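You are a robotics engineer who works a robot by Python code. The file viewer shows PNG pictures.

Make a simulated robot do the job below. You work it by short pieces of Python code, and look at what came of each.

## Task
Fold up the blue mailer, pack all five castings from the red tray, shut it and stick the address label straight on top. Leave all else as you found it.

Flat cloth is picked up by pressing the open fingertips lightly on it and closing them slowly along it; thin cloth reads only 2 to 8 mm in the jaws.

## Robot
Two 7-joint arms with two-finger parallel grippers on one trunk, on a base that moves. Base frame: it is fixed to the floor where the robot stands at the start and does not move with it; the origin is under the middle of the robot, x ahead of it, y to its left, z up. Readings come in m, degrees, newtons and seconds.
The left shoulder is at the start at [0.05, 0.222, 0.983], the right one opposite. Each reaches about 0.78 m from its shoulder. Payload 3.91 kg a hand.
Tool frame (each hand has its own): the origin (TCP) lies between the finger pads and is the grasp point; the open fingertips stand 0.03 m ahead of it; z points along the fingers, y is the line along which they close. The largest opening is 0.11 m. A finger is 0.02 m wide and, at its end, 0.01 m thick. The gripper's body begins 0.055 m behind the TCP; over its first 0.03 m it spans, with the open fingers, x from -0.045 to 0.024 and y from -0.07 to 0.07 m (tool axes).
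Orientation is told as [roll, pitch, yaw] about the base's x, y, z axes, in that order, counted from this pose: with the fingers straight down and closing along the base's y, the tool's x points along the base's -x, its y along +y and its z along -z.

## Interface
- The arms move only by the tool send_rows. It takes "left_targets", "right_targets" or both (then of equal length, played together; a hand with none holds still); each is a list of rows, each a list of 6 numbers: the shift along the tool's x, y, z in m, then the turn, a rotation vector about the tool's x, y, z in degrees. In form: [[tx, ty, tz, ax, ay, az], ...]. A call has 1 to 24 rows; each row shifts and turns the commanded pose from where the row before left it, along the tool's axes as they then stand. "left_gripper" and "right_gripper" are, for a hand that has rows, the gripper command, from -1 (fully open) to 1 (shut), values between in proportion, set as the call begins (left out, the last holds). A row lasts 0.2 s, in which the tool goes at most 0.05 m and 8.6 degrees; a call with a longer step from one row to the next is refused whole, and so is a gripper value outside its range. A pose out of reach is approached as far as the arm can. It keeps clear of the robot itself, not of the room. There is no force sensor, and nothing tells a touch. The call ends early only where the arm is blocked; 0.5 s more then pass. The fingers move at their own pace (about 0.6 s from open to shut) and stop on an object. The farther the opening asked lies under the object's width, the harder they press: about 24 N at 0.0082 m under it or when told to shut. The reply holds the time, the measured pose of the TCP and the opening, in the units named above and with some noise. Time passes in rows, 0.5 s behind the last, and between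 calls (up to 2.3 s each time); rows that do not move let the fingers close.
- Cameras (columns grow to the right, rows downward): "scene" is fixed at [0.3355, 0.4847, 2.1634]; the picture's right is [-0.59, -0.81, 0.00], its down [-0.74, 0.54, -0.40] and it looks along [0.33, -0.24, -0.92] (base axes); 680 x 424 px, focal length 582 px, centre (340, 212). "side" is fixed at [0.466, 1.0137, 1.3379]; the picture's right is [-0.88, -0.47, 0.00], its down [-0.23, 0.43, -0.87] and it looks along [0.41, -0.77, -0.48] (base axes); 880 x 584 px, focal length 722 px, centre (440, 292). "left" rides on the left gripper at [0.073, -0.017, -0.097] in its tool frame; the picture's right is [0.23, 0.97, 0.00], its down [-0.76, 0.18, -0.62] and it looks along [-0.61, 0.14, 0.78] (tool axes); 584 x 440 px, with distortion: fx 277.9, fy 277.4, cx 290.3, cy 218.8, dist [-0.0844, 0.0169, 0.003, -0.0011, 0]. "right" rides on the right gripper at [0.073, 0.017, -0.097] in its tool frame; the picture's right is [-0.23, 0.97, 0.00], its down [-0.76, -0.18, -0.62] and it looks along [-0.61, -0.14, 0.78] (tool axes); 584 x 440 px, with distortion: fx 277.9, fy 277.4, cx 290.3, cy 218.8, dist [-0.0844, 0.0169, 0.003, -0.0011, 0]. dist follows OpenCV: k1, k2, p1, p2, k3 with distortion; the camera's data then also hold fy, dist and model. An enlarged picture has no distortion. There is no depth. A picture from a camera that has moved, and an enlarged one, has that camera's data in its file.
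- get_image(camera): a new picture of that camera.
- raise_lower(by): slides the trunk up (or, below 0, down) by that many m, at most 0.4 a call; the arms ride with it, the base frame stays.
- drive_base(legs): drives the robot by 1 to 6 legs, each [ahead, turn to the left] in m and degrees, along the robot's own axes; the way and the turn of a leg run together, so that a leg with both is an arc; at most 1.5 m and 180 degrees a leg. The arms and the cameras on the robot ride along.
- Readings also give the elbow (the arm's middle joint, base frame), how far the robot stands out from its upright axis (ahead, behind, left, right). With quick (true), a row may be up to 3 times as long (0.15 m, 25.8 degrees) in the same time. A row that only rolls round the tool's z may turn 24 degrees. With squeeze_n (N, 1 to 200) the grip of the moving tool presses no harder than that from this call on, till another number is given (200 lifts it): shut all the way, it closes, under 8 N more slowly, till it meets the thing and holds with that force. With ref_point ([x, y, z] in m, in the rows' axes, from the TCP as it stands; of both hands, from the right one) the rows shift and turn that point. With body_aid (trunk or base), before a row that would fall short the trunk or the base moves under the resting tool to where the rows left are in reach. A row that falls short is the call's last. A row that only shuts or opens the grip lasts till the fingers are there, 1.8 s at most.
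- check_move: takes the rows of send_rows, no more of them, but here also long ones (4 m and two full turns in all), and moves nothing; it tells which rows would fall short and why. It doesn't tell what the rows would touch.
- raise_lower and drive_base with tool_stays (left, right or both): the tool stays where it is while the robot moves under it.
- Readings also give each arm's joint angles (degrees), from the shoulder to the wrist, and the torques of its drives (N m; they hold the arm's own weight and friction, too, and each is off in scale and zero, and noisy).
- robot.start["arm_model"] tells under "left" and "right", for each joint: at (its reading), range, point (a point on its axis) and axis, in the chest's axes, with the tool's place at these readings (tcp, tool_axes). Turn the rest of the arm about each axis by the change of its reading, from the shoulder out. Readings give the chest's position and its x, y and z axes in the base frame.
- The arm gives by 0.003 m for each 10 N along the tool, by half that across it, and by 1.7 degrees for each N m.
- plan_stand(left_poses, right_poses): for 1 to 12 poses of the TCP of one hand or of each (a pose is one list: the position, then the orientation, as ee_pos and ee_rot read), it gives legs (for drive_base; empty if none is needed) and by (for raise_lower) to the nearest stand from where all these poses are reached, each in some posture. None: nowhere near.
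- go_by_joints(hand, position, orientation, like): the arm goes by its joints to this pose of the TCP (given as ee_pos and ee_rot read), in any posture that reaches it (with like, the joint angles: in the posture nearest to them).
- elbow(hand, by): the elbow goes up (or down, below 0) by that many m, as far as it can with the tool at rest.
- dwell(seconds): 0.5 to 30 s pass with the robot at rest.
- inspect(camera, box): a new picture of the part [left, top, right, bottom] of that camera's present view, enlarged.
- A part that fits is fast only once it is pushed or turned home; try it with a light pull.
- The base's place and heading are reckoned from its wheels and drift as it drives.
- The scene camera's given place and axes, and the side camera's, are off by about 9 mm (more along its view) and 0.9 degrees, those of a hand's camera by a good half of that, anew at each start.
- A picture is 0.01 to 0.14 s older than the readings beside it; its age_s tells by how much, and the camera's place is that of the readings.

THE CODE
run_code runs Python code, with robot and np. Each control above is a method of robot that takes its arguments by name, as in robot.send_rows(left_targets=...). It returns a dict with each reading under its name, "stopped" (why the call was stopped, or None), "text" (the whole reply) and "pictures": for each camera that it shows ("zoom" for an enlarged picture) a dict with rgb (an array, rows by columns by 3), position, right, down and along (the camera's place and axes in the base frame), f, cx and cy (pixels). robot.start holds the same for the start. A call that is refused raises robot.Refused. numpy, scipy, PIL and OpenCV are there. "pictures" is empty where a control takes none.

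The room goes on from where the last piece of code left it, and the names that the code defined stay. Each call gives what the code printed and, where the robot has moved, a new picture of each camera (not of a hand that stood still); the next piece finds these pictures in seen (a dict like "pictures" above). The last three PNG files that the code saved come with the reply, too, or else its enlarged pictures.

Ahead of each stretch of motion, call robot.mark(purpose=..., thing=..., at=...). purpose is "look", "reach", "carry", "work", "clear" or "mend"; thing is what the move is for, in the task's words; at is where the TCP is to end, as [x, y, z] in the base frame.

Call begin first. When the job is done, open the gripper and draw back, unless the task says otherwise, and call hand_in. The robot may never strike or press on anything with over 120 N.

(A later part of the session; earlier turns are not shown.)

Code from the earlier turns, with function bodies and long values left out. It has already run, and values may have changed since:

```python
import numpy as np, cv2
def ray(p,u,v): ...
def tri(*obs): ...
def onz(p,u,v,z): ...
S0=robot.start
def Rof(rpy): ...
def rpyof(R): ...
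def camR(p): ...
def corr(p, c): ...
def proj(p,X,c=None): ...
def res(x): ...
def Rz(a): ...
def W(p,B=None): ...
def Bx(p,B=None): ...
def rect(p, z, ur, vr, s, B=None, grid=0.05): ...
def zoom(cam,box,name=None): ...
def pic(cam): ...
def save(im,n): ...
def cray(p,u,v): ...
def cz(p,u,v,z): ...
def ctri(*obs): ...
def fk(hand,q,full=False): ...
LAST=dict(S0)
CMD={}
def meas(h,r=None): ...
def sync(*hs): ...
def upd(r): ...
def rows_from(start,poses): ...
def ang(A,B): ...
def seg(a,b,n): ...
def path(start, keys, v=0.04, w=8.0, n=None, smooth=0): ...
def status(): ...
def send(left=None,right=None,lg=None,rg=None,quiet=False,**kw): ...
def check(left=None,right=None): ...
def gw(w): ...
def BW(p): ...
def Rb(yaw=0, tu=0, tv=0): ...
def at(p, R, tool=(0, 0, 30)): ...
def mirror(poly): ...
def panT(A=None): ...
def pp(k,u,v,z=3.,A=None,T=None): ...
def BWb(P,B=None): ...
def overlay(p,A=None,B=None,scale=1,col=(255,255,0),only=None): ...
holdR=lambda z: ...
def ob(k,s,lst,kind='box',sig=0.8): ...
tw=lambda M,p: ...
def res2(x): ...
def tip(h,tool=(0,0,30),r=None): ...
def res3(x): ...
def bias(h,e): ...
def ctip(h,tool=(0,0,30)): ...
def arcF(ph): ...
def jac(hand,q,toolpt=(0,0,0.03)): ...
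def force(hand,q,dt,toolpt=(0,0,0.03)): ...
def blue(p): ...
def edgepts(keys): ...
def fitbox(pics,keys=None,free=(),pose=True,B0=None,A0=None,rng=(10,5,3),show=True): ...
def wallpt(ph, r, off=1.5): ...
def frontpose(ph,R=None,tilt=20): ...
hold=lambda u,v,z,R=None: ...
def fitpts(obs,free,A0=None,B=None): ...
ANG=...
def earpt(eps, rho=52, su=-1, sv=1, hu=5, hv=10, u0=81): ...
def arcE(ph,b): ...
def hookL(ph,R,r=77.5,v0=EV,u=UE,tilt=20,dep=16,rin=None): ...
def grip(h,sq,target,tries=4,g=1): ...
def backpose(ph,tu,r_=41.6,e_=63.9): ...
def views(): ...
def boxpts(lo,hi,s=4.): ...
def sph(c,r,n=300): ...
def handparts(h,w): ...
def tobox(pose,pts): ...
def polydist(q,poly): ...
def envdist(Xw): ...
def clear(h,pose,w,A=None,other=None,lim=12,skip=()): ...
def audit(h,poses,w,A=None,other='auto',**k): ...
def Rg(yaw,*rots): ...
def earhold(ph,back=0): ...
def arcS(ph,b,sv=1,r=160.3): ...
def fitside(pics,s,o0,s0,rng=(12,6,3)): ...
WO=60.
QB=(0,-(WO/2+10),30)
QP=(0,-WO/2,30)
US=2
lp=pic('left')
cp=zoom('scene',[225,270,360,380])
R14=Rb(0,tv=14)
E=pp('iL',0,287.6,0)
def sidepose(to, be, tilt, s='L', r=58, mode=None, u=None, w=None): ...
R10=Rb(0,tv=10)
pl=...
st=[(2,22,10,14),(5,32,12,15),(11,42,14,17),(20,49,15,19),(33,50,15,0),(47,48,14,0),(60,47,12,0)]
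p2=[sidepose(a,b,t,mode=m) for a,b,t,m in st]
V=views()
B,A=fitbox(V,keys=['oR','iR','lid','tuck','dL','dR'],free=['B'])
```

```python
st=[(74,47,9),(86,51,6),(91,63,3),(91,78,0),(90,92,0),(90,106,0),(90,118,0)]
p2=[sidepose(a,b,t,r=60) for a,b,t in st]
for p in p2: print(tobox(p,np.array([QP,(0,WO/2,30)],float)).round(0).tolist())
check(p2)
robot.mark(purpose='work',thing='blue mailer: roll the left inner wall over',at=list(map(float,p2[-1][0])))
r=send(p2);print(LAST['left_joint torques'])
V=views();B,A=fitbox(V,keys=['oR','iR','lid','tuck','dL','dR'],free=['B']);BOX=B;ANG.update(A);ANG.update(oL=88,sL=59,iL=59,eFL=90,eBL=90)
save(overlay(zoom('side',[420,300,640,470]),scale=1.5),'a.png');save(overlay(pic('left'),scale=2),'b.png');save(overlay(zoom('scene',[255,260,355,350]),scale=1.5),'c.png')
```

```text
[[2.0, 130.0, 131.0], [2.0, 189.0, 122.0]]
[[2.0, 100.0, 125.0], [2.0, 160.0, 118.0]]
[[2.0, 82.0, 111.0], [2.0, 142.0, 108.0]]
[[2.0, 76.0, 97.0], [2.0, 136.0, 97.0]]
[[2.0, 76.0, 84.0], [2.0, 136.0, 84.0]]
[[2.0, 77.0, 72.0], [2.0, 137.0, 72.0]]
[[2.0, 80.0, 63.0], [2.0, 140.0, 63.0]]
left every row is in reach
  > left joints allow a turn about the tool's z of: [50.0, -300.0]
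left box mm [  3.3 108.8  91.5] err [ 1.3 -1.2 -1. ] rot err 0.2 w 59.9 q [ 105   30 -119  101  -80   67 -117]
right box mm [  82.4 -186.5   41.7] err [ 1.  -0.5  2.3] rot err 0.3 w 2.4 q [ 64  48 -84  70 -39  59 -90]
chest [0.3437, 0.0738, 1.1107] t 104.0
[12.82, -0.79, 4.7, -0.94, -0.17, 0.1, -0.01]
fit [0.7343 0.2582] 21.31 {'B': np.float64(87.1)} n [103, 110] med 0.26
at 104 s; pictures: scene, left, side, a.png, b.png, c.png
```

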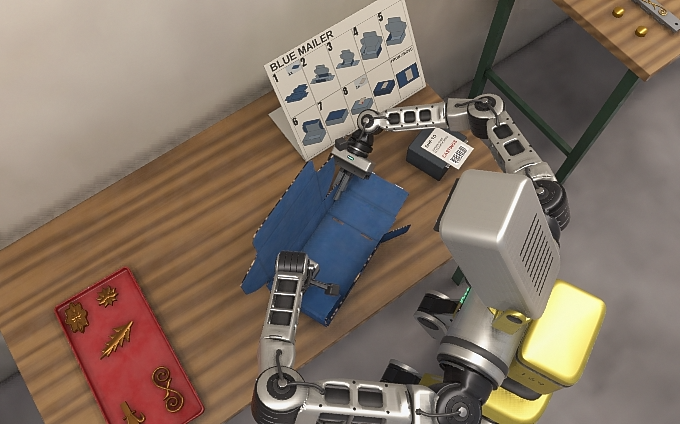

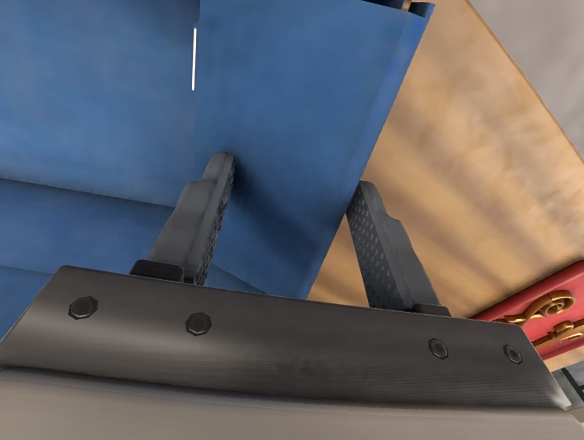

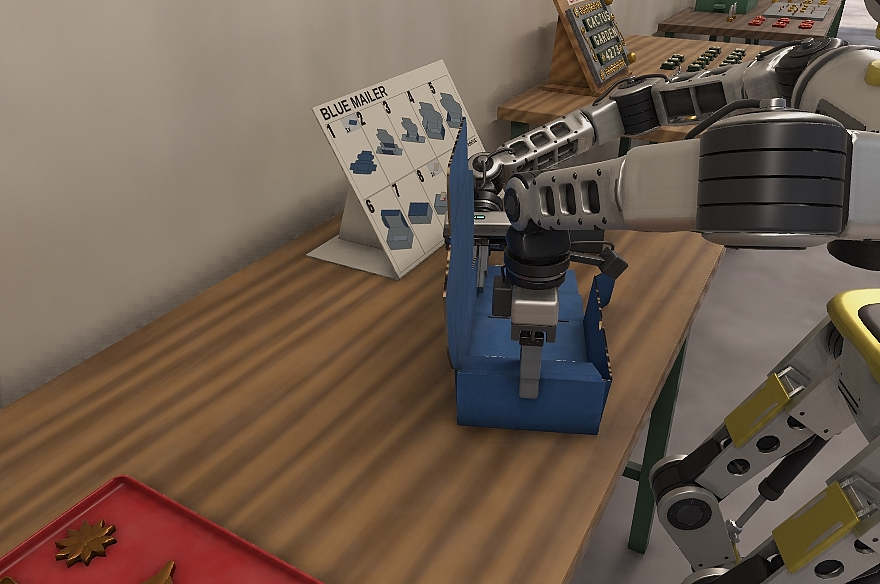

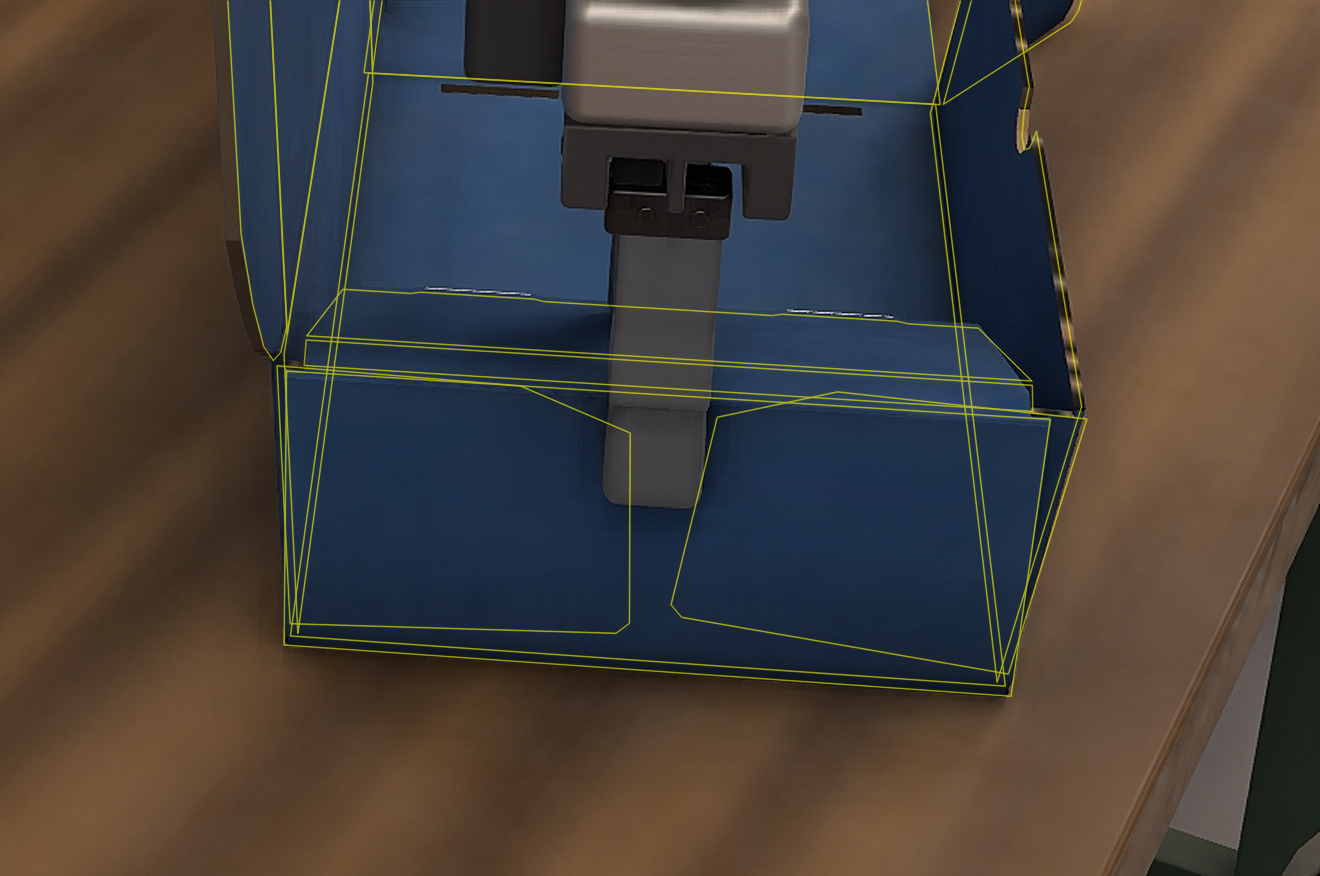

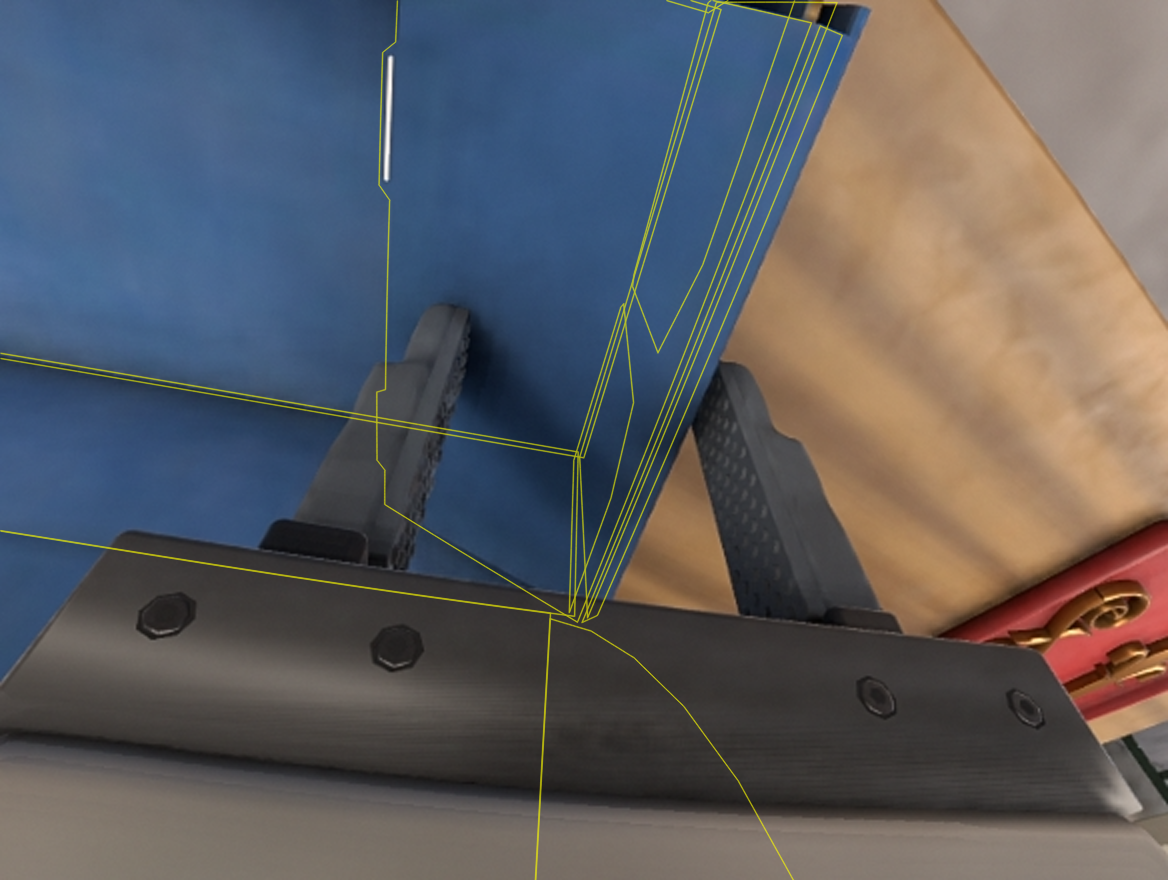

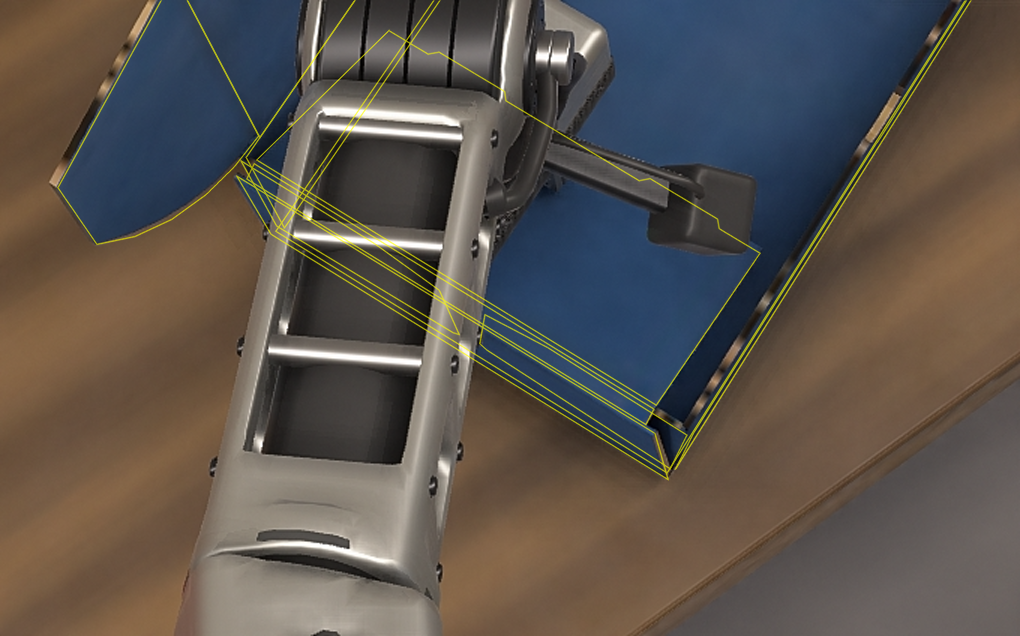

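```python
R0_=Rb(0)
def closepath(sv=1,u=None): 
    return [at((US if u is None else u,sv*v,z),Rb(0)) for v,z in((110,50),(113,41),(116,35),(119,30),(122,27),(124.3,25),(124.3,24))]
p2=closepath()
robot.mark(purpose='work',thing='blue mailer: press the left inner wall home',at=list(map(float,p2[-1][0])))
r=send(p2,lg=1,squeeze_n=18);print(r['text'][-300:]);print(LAST['left_joint torques'])
V=views();B,A=fitbox(V,keys=['oR','iR','lid','tuck','dL','dR'],free=['B']);BOX=B;ANG.update(A);ANG.update(oL=90,sL=90,iL=90)
zoom('side',[420,300,640,470],'a.png');save(overlay(pic('left'),scale=2),'b.png');zoom('right',[60,0,300,200],'c.png')
```

```text
> left joints allow a turn about the tool's z of: [50.0, -290.0]
left box mm [  3.6 120.6  59.6] err [ 1.6 -3.7  5.6] rot err 0.9 w 23.3 q [ 101   31 -121  100  -84   63 -118]
right box mm [  81.3 -185.5   42.1] err [-0.1  0.7  2.7] rot err 0.3 w 2.4 q [ 64  48 -84  70 -39  59 -90]
chest [0.3441, 0.0729, 1.112] t 105.8
n about the tool's z of: [50.0, -290.0]
trunk travel left (down, up): [-0.353, 0.129]
robot x, y, heading: [0.3439, 0.068, 23.9]
stands out: [0.561, 0.293, 0.432, 0.491]
chest position: [0.3441, 0.0729, 1.112]
chest axes: [[0.9156, 0.4021, 0.0011], [-0.4021, 0.9156, 0.0004], [-0.0009, -0.0009, 1.0]]
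[8.9, 1.95, 0.42, -1.49, -0.74, 1.29, 0.26]
fit [0.7339 0.26  ] 20.85 {'B': np.float64(87.0)} n [96, 108] med 0.27
at 106 s; pictures: scene, left, side, a.png, b.png, c.png
```

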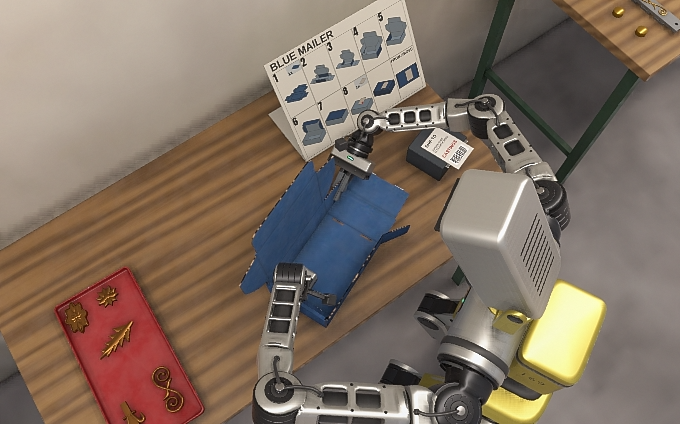

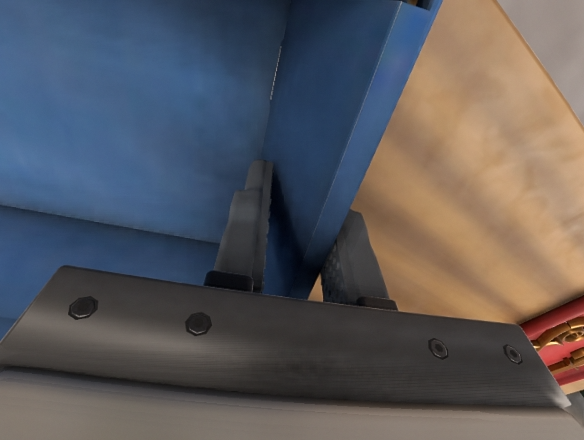

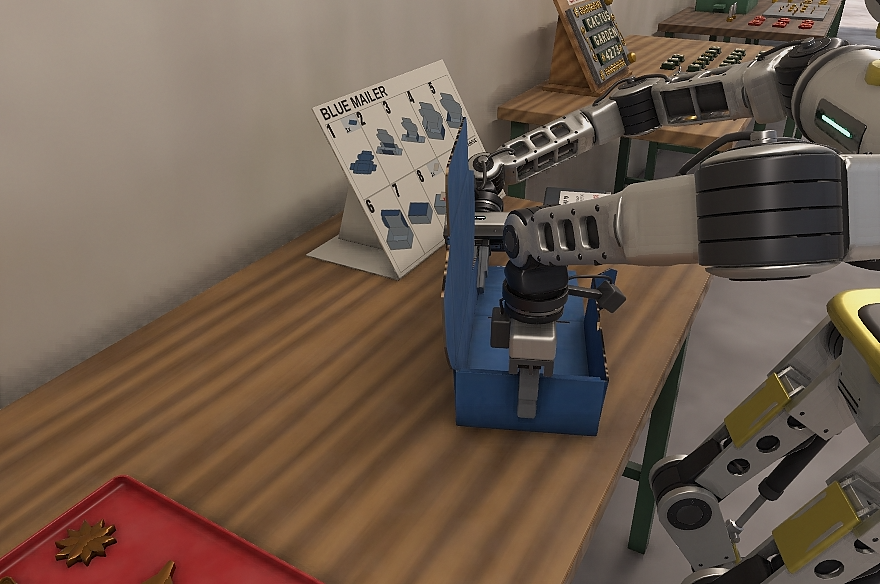

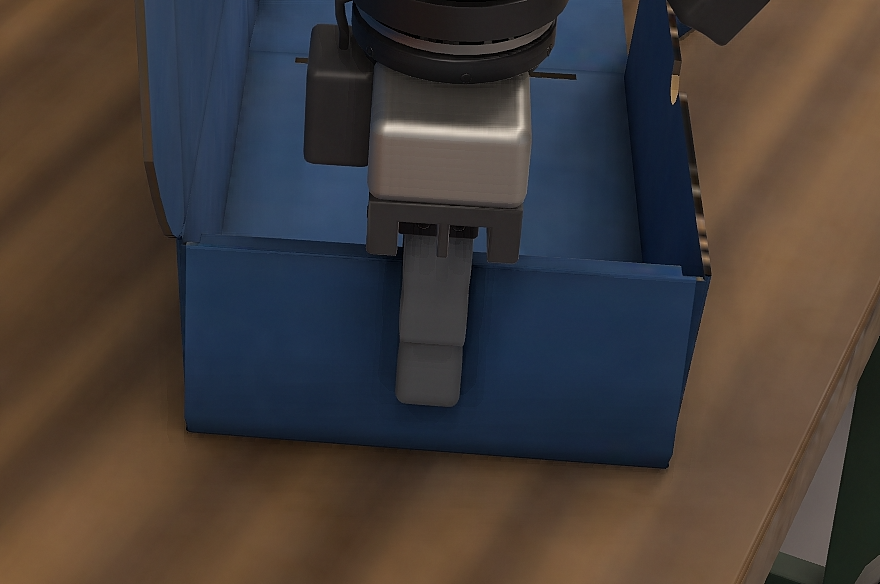

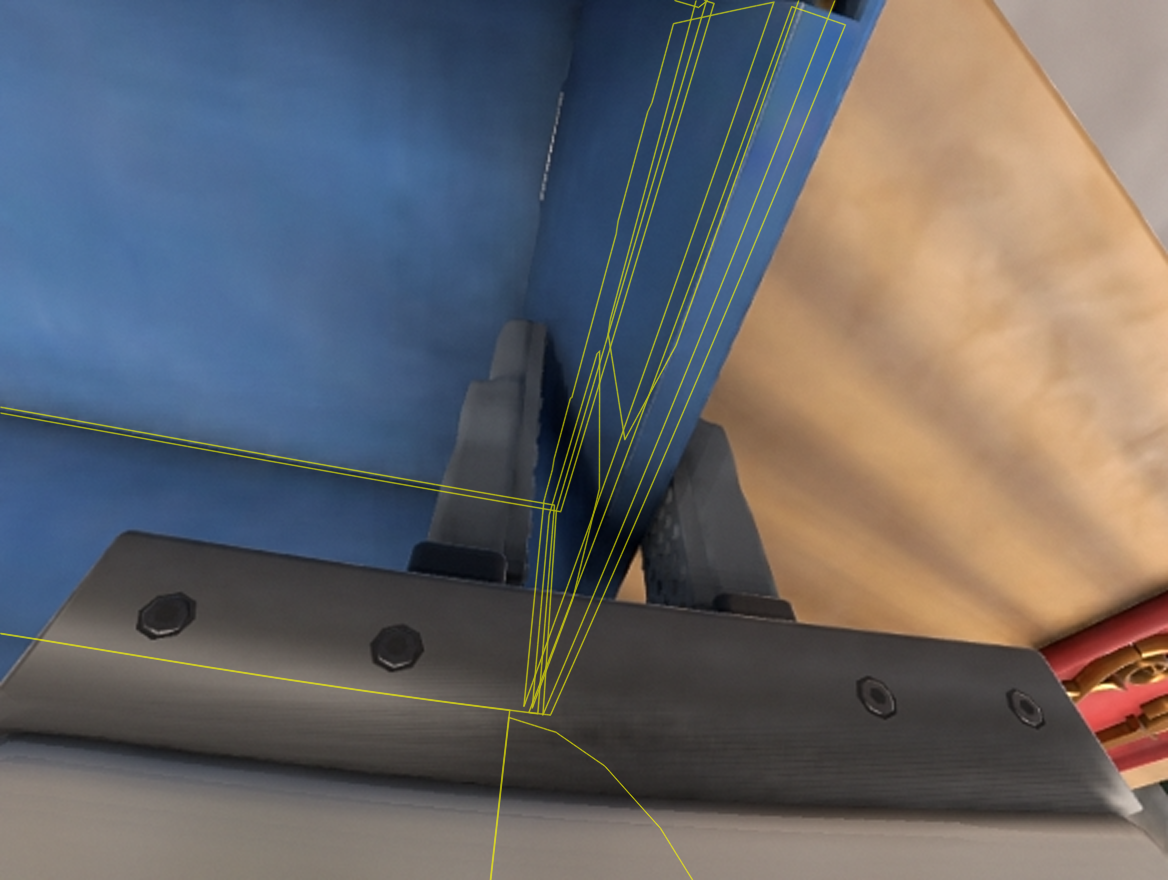

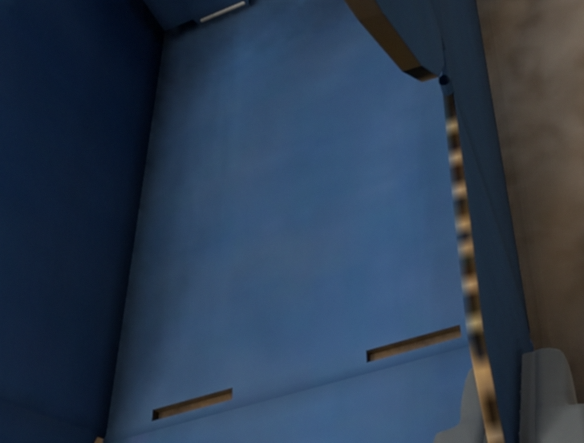

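```python
p2=[at((US,122.5,z),Rb(0)) for z in(28,32)]+[at((US,124,33),Rb(0))]*2
r=send(p2);print(r['text'][-200:]);print(LAST['left_joint torques'])
V=views();B,A=fitbox(V,keys=['oR','iR','lid','tuck','dL','dR'],free=['B']);BOX=B;ANG.update(A)
zoom('side',[420,300,640,470],'a.png');zoom('left',[200,0,440,260],'b.png');zoom('right',[90,0,210,60],'c.png')
```

```text
> left joints allow a turn about the tool's z of: [50.0, -300.0]
left box mm [  1.9 122.4  62.5] err [-0.1 -1.6 -0.5] rot err 0.9 w 21.3 q [ 102   32 -121  100  -84   64 -119]
right box mm [  81.9 -184.8   41.3] err [-0.7  2.5  1.9] rot err 0.7 w 2.4 q [ 63  48 -84  70 -39  59 -91]
chest [0.3444, 0.0736, 1.1113] t 107.2
ading: [0.3438, 0.068, 23.9]
stands out: [0.561, 0.293, 0.436, 0.49]
chest position: [0.3444, 0.0736, 1.1113]
chest axes: [[0.9155, 0.4023, 0.0002], [-0.4023, 0.9155, -0.0002], [-0.0003, 0.0001, 1.0]]
[13.14, 1.3, 3.65, -0.88, -0.41, 1.09, -0.05]
fit [0.7335 0.261 ] 20.48 {'B': np.float64(86.9)} n [94, 100] med 0.33
at 107 s; pictures: scene, left, side, a.png, b.png, c.png
```

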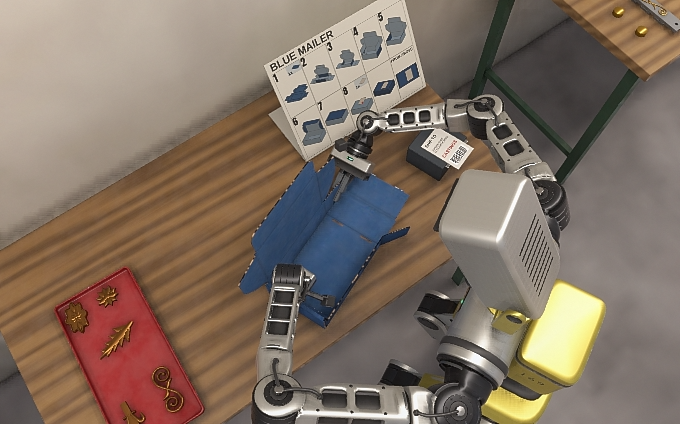

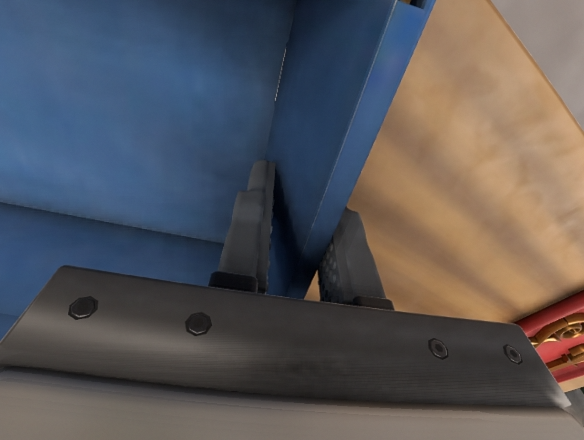

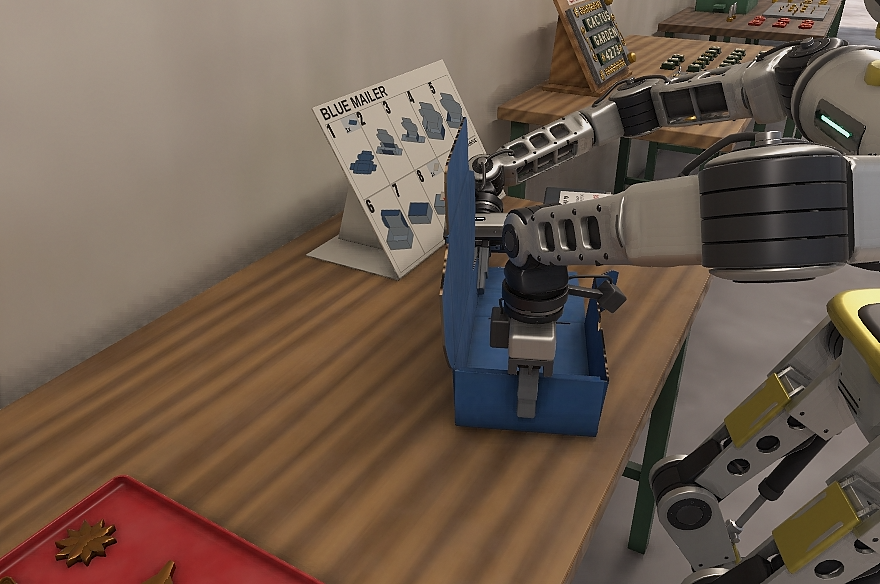

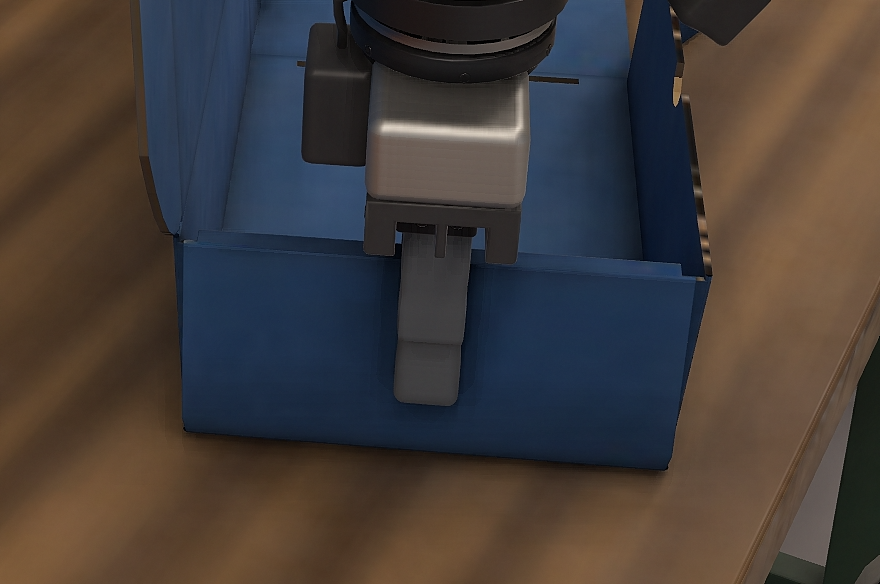

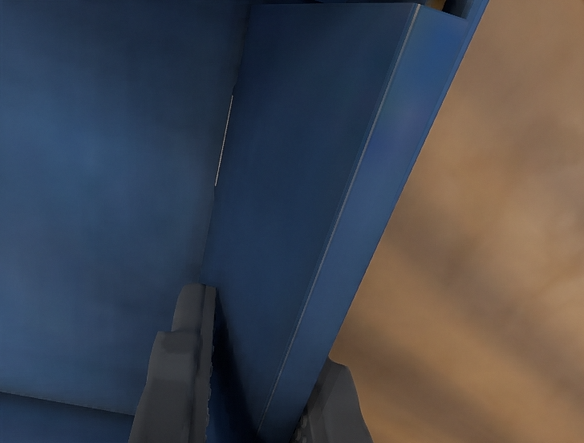

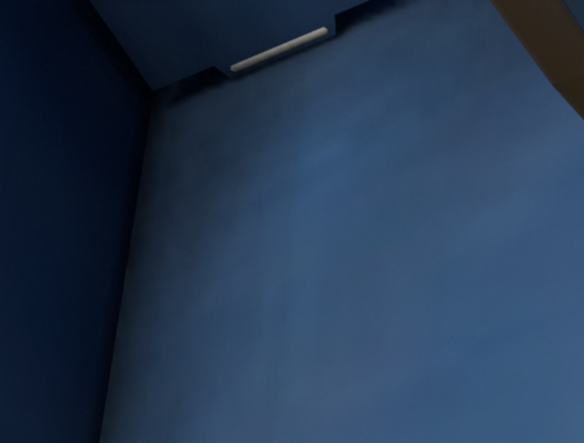

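```python
US=2
r=send([at((US,120,32),Rb(0)),at((US,116,22),Rb(0)),at((US,115,11),Rb(0))],lg=gw(36),squeeze_n=200);print(LAST['left_joint torques'])
r=send([at((US,121,11),Rb(0)),at((US,124.3,11.5),Rb(0)),at((US,124.3,11.5),Rb(0))],lg=1);print(r['text']);
V=views();B,A=fitbox(V,keys=['oR','iR','lid','tuck','dL','dR'],free=['B']);BOX=B;ANG.update(A)
zoom('side',[420,300,640,470],'a.png');zoom('left',[200,0,440,260],'b.png');zoom('right',[90,0,210,60],'c.png')
```

```text
> left joints allow a turn about the tool's z of: [50.0, -290.0]
left box mm [  2.4 113.3  42.3] err [ 0.4 -1.7  1.3] rot err 0.3 w 36.5 q [ 100   29 -123   98  -85   62 -117]
right box mm [  84.  -187.    42.3] err [0.1 0.9 2.9] rot err 0.5 w 2.4 q [ 64  48 -84  70 -39  59 -90]
chest [0.3443, 0.0735, 1.1117] t 108.1
[13.89, 0.17, 4.95, -0.59, -0.24, 0.03, -0.1]
  > left joints allow a turn about the tool's z of: [50.0, -290.0]
left box mm [  2.4 124.6  43.1] err [0.4 0.3 1.6] rot err 0.3 w 8.9 q [ 100   31 -123   99  -85   62 -119]
right box mm [  85.3 -188.6   41.8] err [ 1.4 -0.6  2.4] rot err 0.3 w 2.4 q [ 64  48 -84  70 -39  59 -90]
chest [0.3442, 0.0734, 1.1117] t 108.8
clock: 108.8
left_ee_pos: [0.6921, 0.3786, 0.8227]
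left_ee_rot: [0.0, -0.2, 20.2]
left_width: 0.0089
left_joint angles: [100.2, 30.6, -122.8, 99.0, -85.0, 61.5, -118.8]
left_joint torques: [12.21, -1.35, 4.77, -0.47, 0.09, -0.43, 0.16]
left_elbow: [0.4848, 0.5294, 1.1493]
right_ee_pos: [0.8793, 0.1142, 0.8214]
right_ee_rot: [-5.2, 57.9, -74.8]
right_width: 0.0024
right_joint angles: [63.5, 47.8, -83.9, 70.0, -38.9, 58.9, -90.5]
right_joint torques: [11.59, 2.67, 4.76, 1.12, -0.13, -0.06, -0.14]
right_elbow: [0.7387, -0.2201, 1.0168]
left joints allow a turn about the tool's z of: [50.0, -290.0]
trunk travel left (down, up): [-0.353, 0.129]
robot x, y, heading: [0.3439, 0.068, 23.9]
stands out: [0.562, 0.293, 0.431, 0.491]
chest position: [0.3442, 0.0734, 1.1117]
chest axes: [[0.9155, 0.4022, 0.0006], [-0.4022, 0.9155, -0.0001], [-0.0006, -0.0002, 1.0]]
fit [0.7362 0.2611] 19.93 {'B': np.float64(87.0)} n [92, 112] med 0.30
at 109 s; pictures: scene, left, side, a.png, b.png, c.png
```

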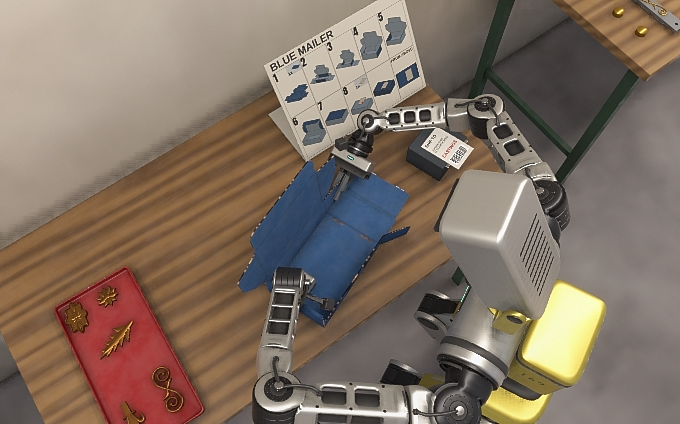

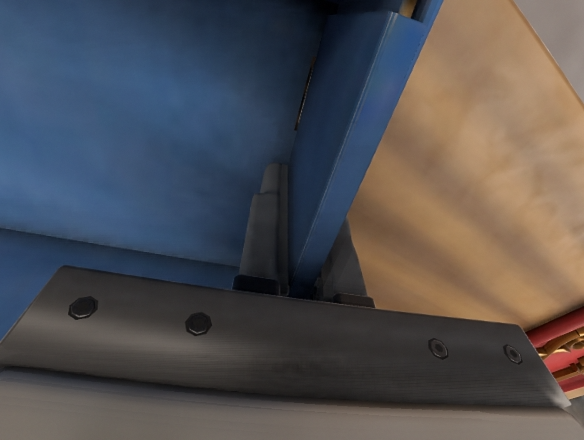

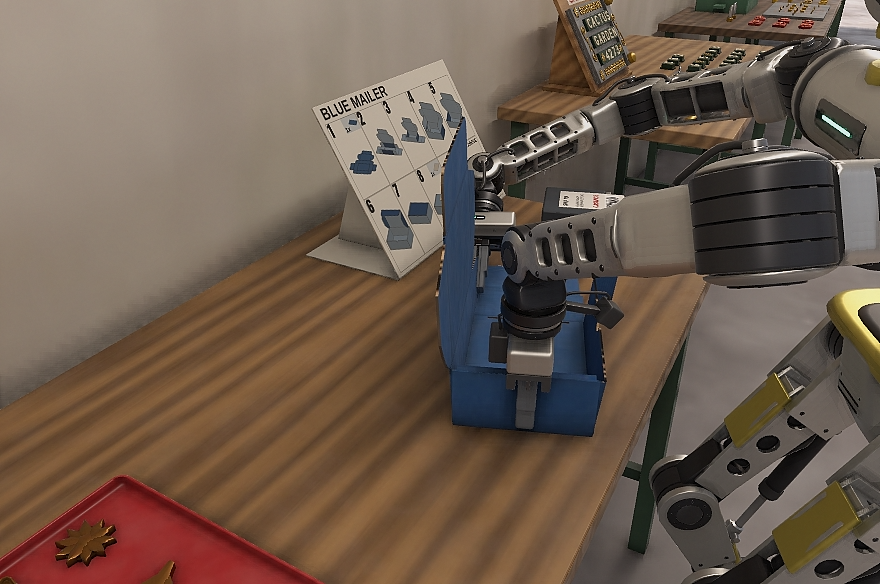

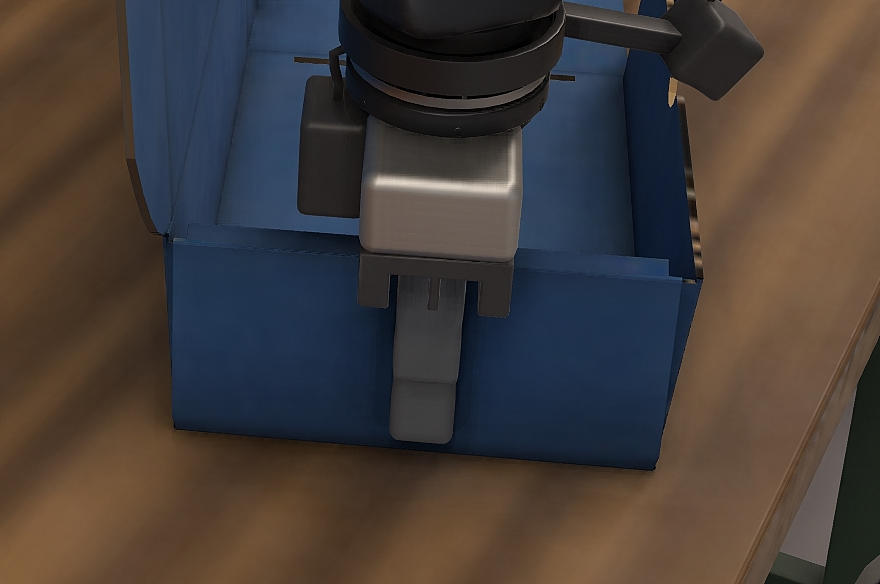

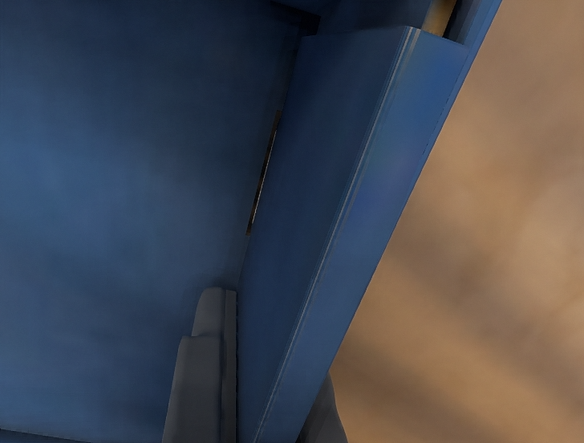

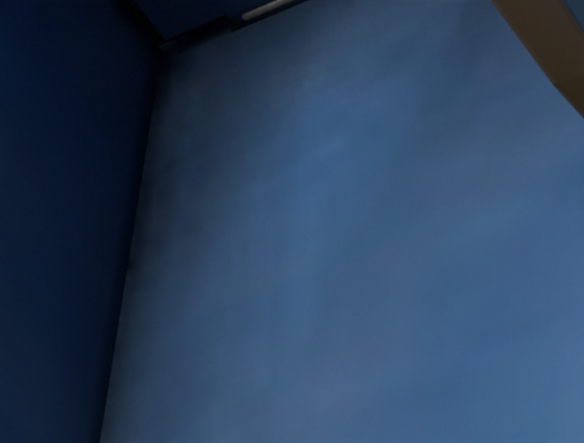

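```python
def brief(r):
    print([l for l in r['text'].split('\n') if not any(l.startswith(s) for s in('clock','left','right','trunk tr','robot x','stands','chest'))],[k for k in r if k not in S0])
r=send([at((US,124.3,z),Rb(0)) for z in(11,8,5,2,0)],lg=1,squeeze_n=14);brief(r);print(LAST['left_joint torques'])
zoom('side',[420,300,640,470],'a.png');zoom('left',[200,0,440,260],'b.png');zoom('right',[90,0,210,60],'c.png')
```

```text
> left joints allow a turn about the tool's z of: [50.0, -300.0]
left box mm [  1.5 125.8  37.1] err [-0.5  1.5  7.1] rot err 0.4 w 9.5 q [  99   30 -123   98  -85   61 -120]
right box mm [  83.8 -187.    41.2] err [ 0.8 -0.7  1.8] rot err 0.3 w 2.4 q [ 63  48 -84  70 -39  59 -90]
chest [0.3419, 0.0738, 1.1113] t 110.4
[] ["left joints allow a turn about the tool's z of"]
[7.29, -0.96, 3.3, -1.4, -0.25, -1.4, -0.08]
at 110 s; pictures: scene, left, side, a.png, b.png, c.png
```

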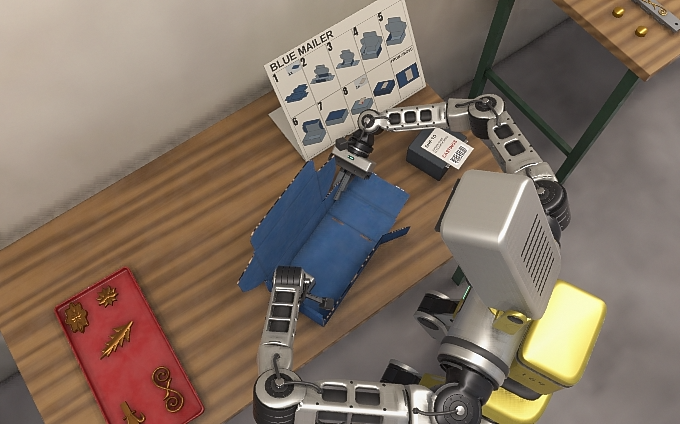

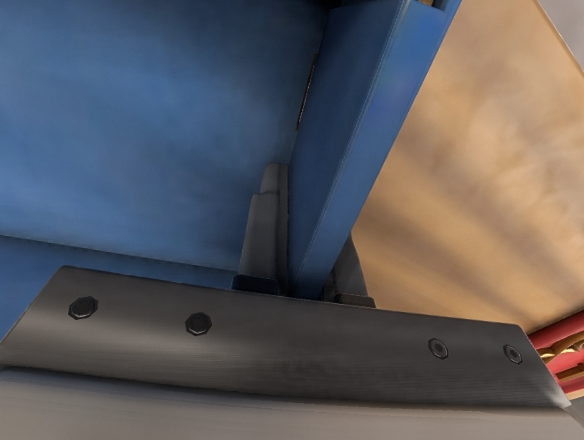

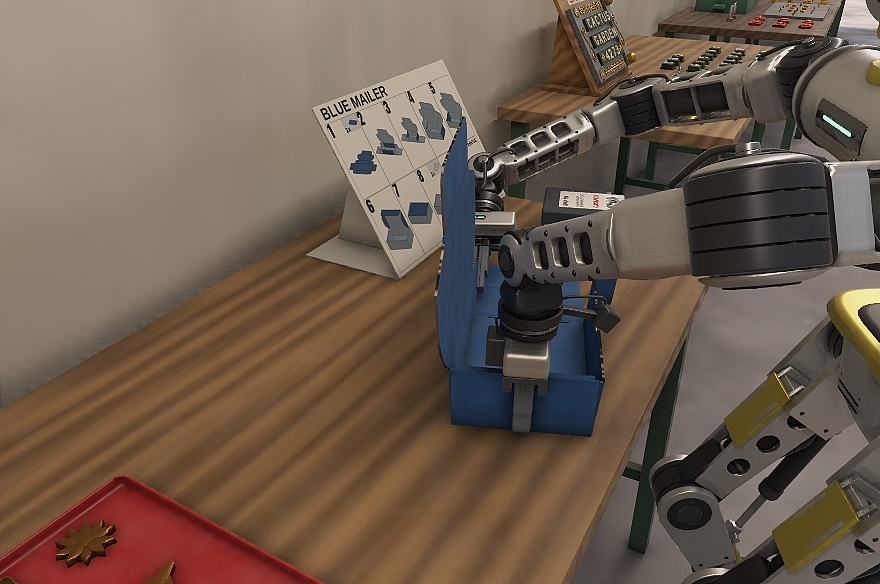

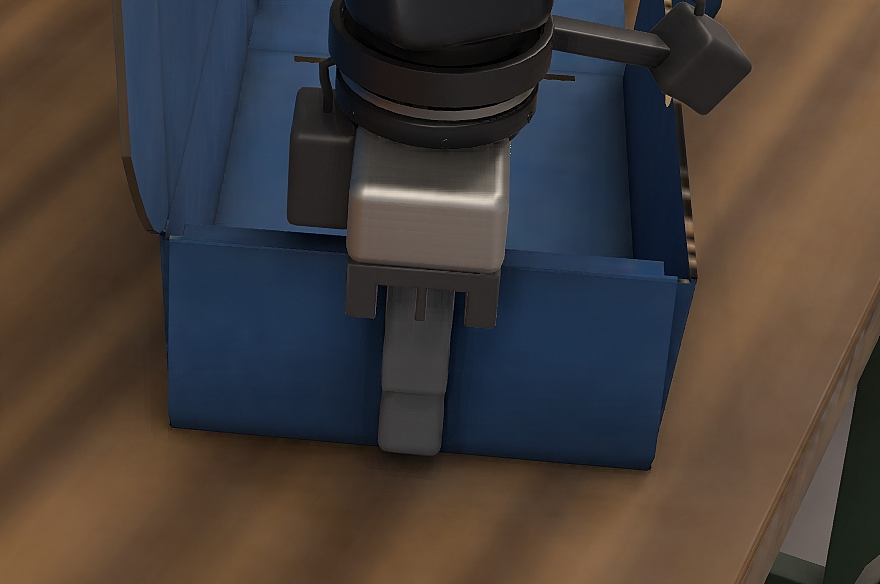

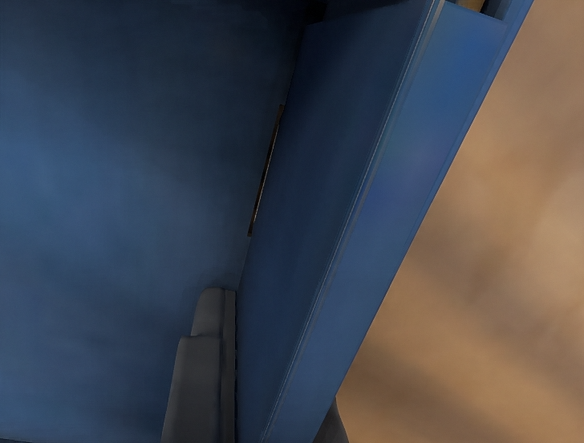

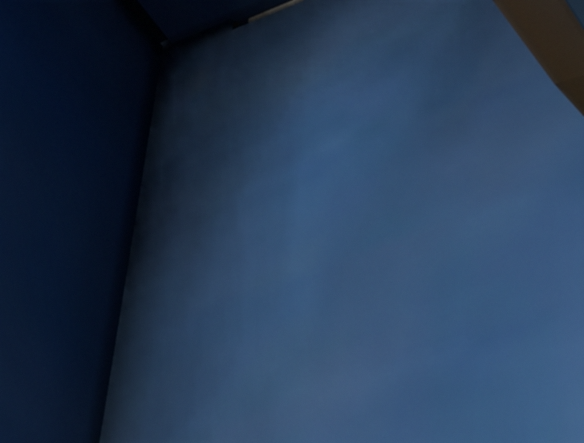

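```python
V=views();B,A=fitbox(V,keys=['oR','iR','lid','tuck','dL','dR'],free=['B']);BOX=B;ANG.update(A)
p=zoom('right',[110,0,160,30]);im=np.clip(p['rgb'].astype(float)*2,0,255).astype(np.uint8);p2_=dict(p,rgb=im);save(np.vstack([cv2.resize(im,None,fx=1.5,fy=1.5),overlay(p2_,scale=1.5)]),'a.png')
p=zoom('side',[560,355,625,400]);save(np.vstack([p['rgb'],overlay(p)]),'b.png')
p=zoom('side',[435,350,500,395]);save(np.vstack([p['rgb'],overlay(p)]),'c.png')
```

```text
fit [0.7371 0.261 ] 19.62 {'B': np.float64(87.1)} n [92, 113] med 0.31
at 110 s; pictures: a.png, b.png, c.png
```

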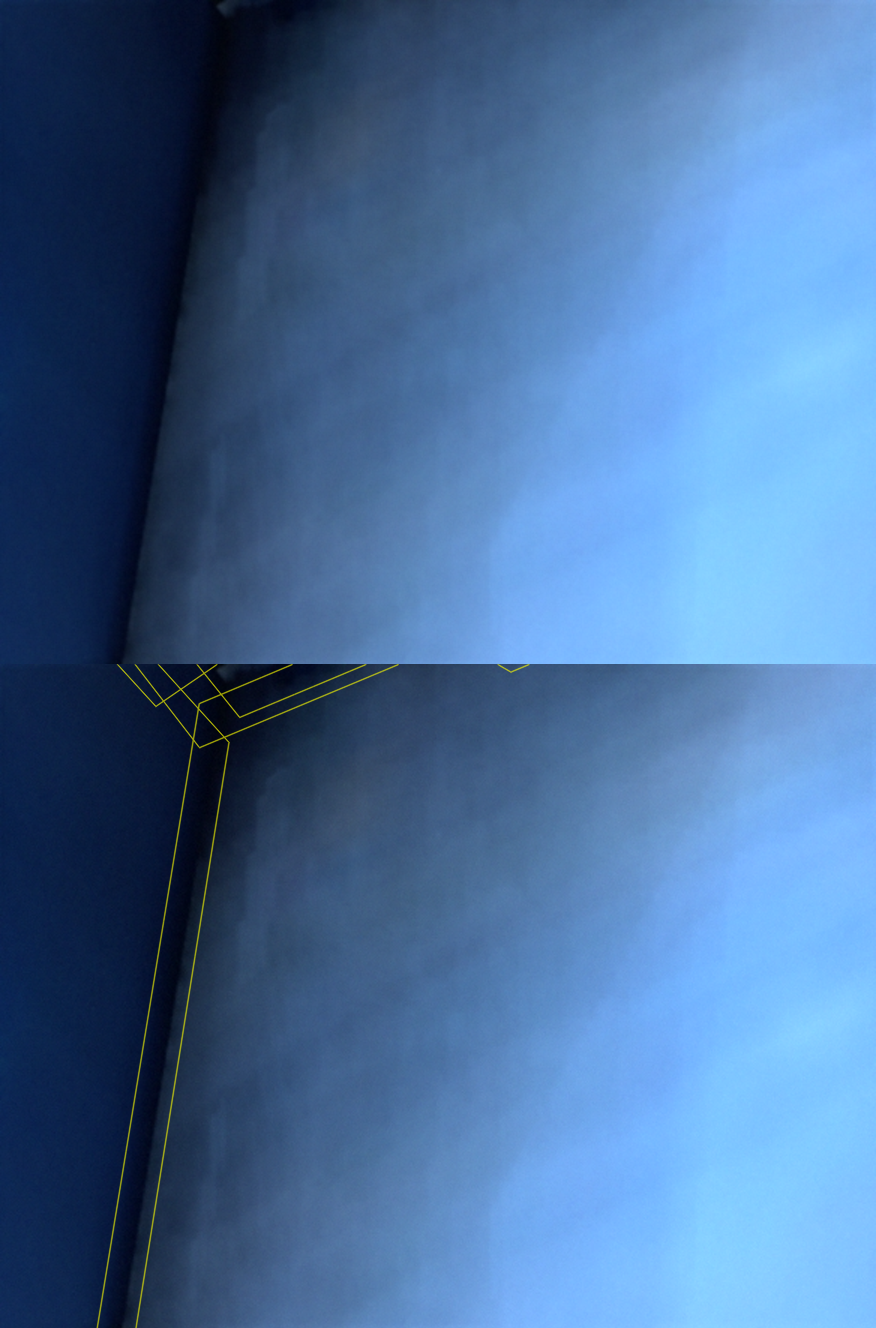

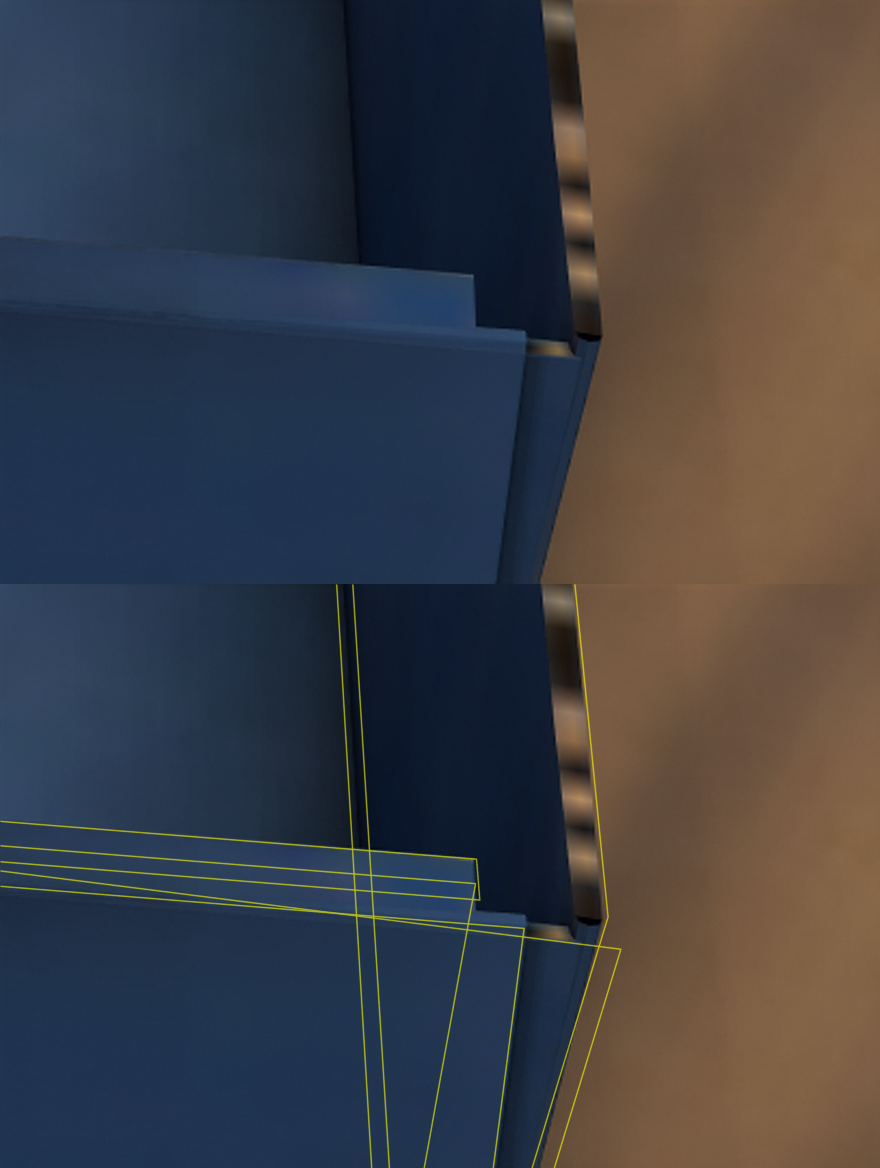

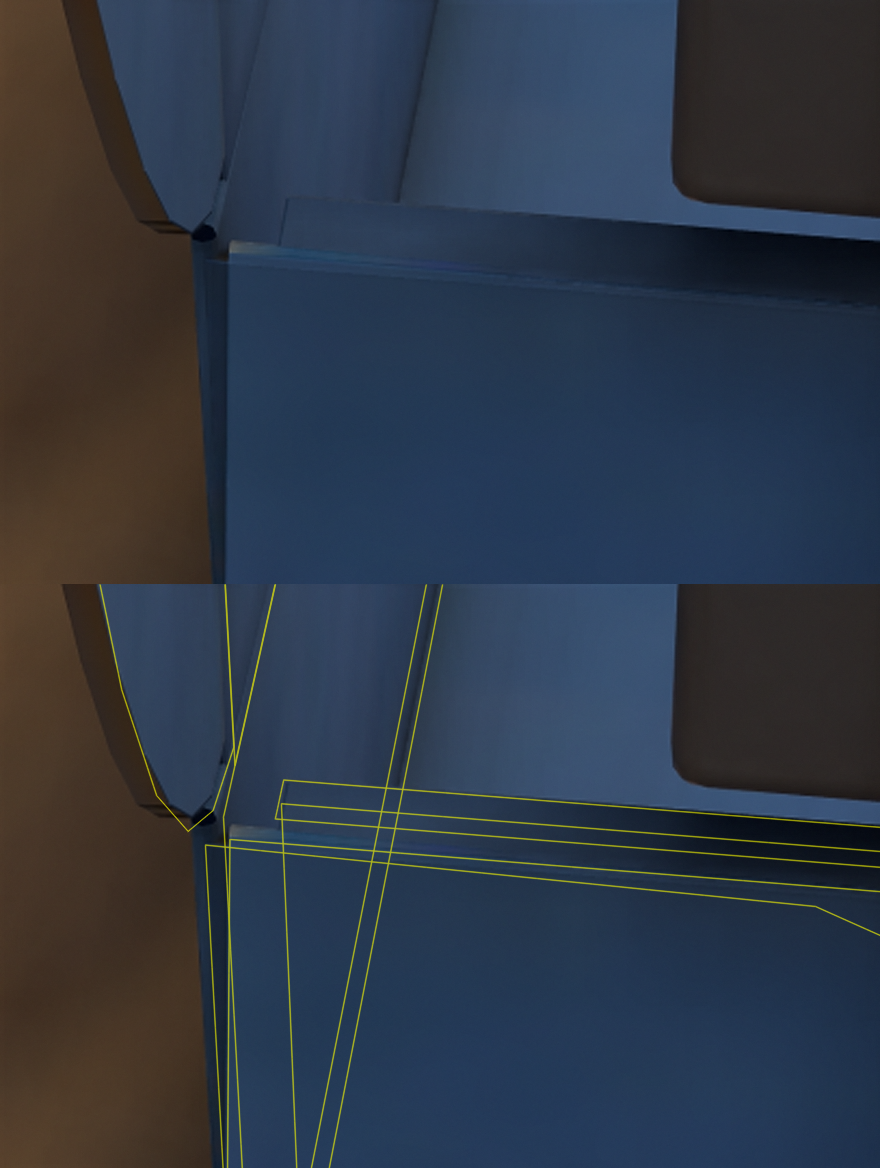

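```python
robot.mark(purpose='clear',thing='blue mailer: test the left tabs',at=list(map(float,at((US,124.3,8),Rb(0))[0])))
W2=70.;TPR=(0,W2/2+5,30)
Pr=(CMD['right'][0]+Rz(BOX[1])@[-0.012,0,0.002],CMD['right'][1])
r=send([at((US,124,5),Rb(0)),at((US,122,8),Rb(0)),at((US,120,8),Rb(0))],[CMD['right'],Pr,Pr],lg=gw(26),rg=gw(W2),squeeze_n=200);brief(r)
V=views();B,A=fitbox(V,keys=['oR','iR','lid','tuck','dL','dR'],free=['B'],A0=dict(ANG,B=84));BOX=B;ANG.update(A)
save(overlay(zoom('side',[420,300,640,470]),scale=1.5),'a.png');zoom('left',[200,0,440,260],'b.png');zoom('right',[60,0,260,120],'c.png')
```

```text
> left joints allow a turn about the tool's z of: [50.0, -300.0] | right joints allow a turn about the tool's z of: [290.0, -90.0]
left box mm [  1.6 119.9  36.8] err [-0.4 -0.1 -1.2] rot err 0.2 w 26.5 q [  99   29 -122   97  -85   62 -120]
right box mm [  70.9 -187.    40.1] err [-0.3 -1.5 -1.3] rot err 0.3 w 69.7 q [ 62  50 -84  75 -39  57 -90]
chest [0.3449, 0.0741, 1.1118] t 111.4
[] ["left joints allow a turn about the tool's z of", "right joints allow a turn about the tool's z of"]
fit [0.737  0.2606] 19.71 {'B': np.float64(83.7)} n [101, 110] med 0.33
at 111 s; pictures: scene, right, left, side, a.png, b.png, c.png
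```

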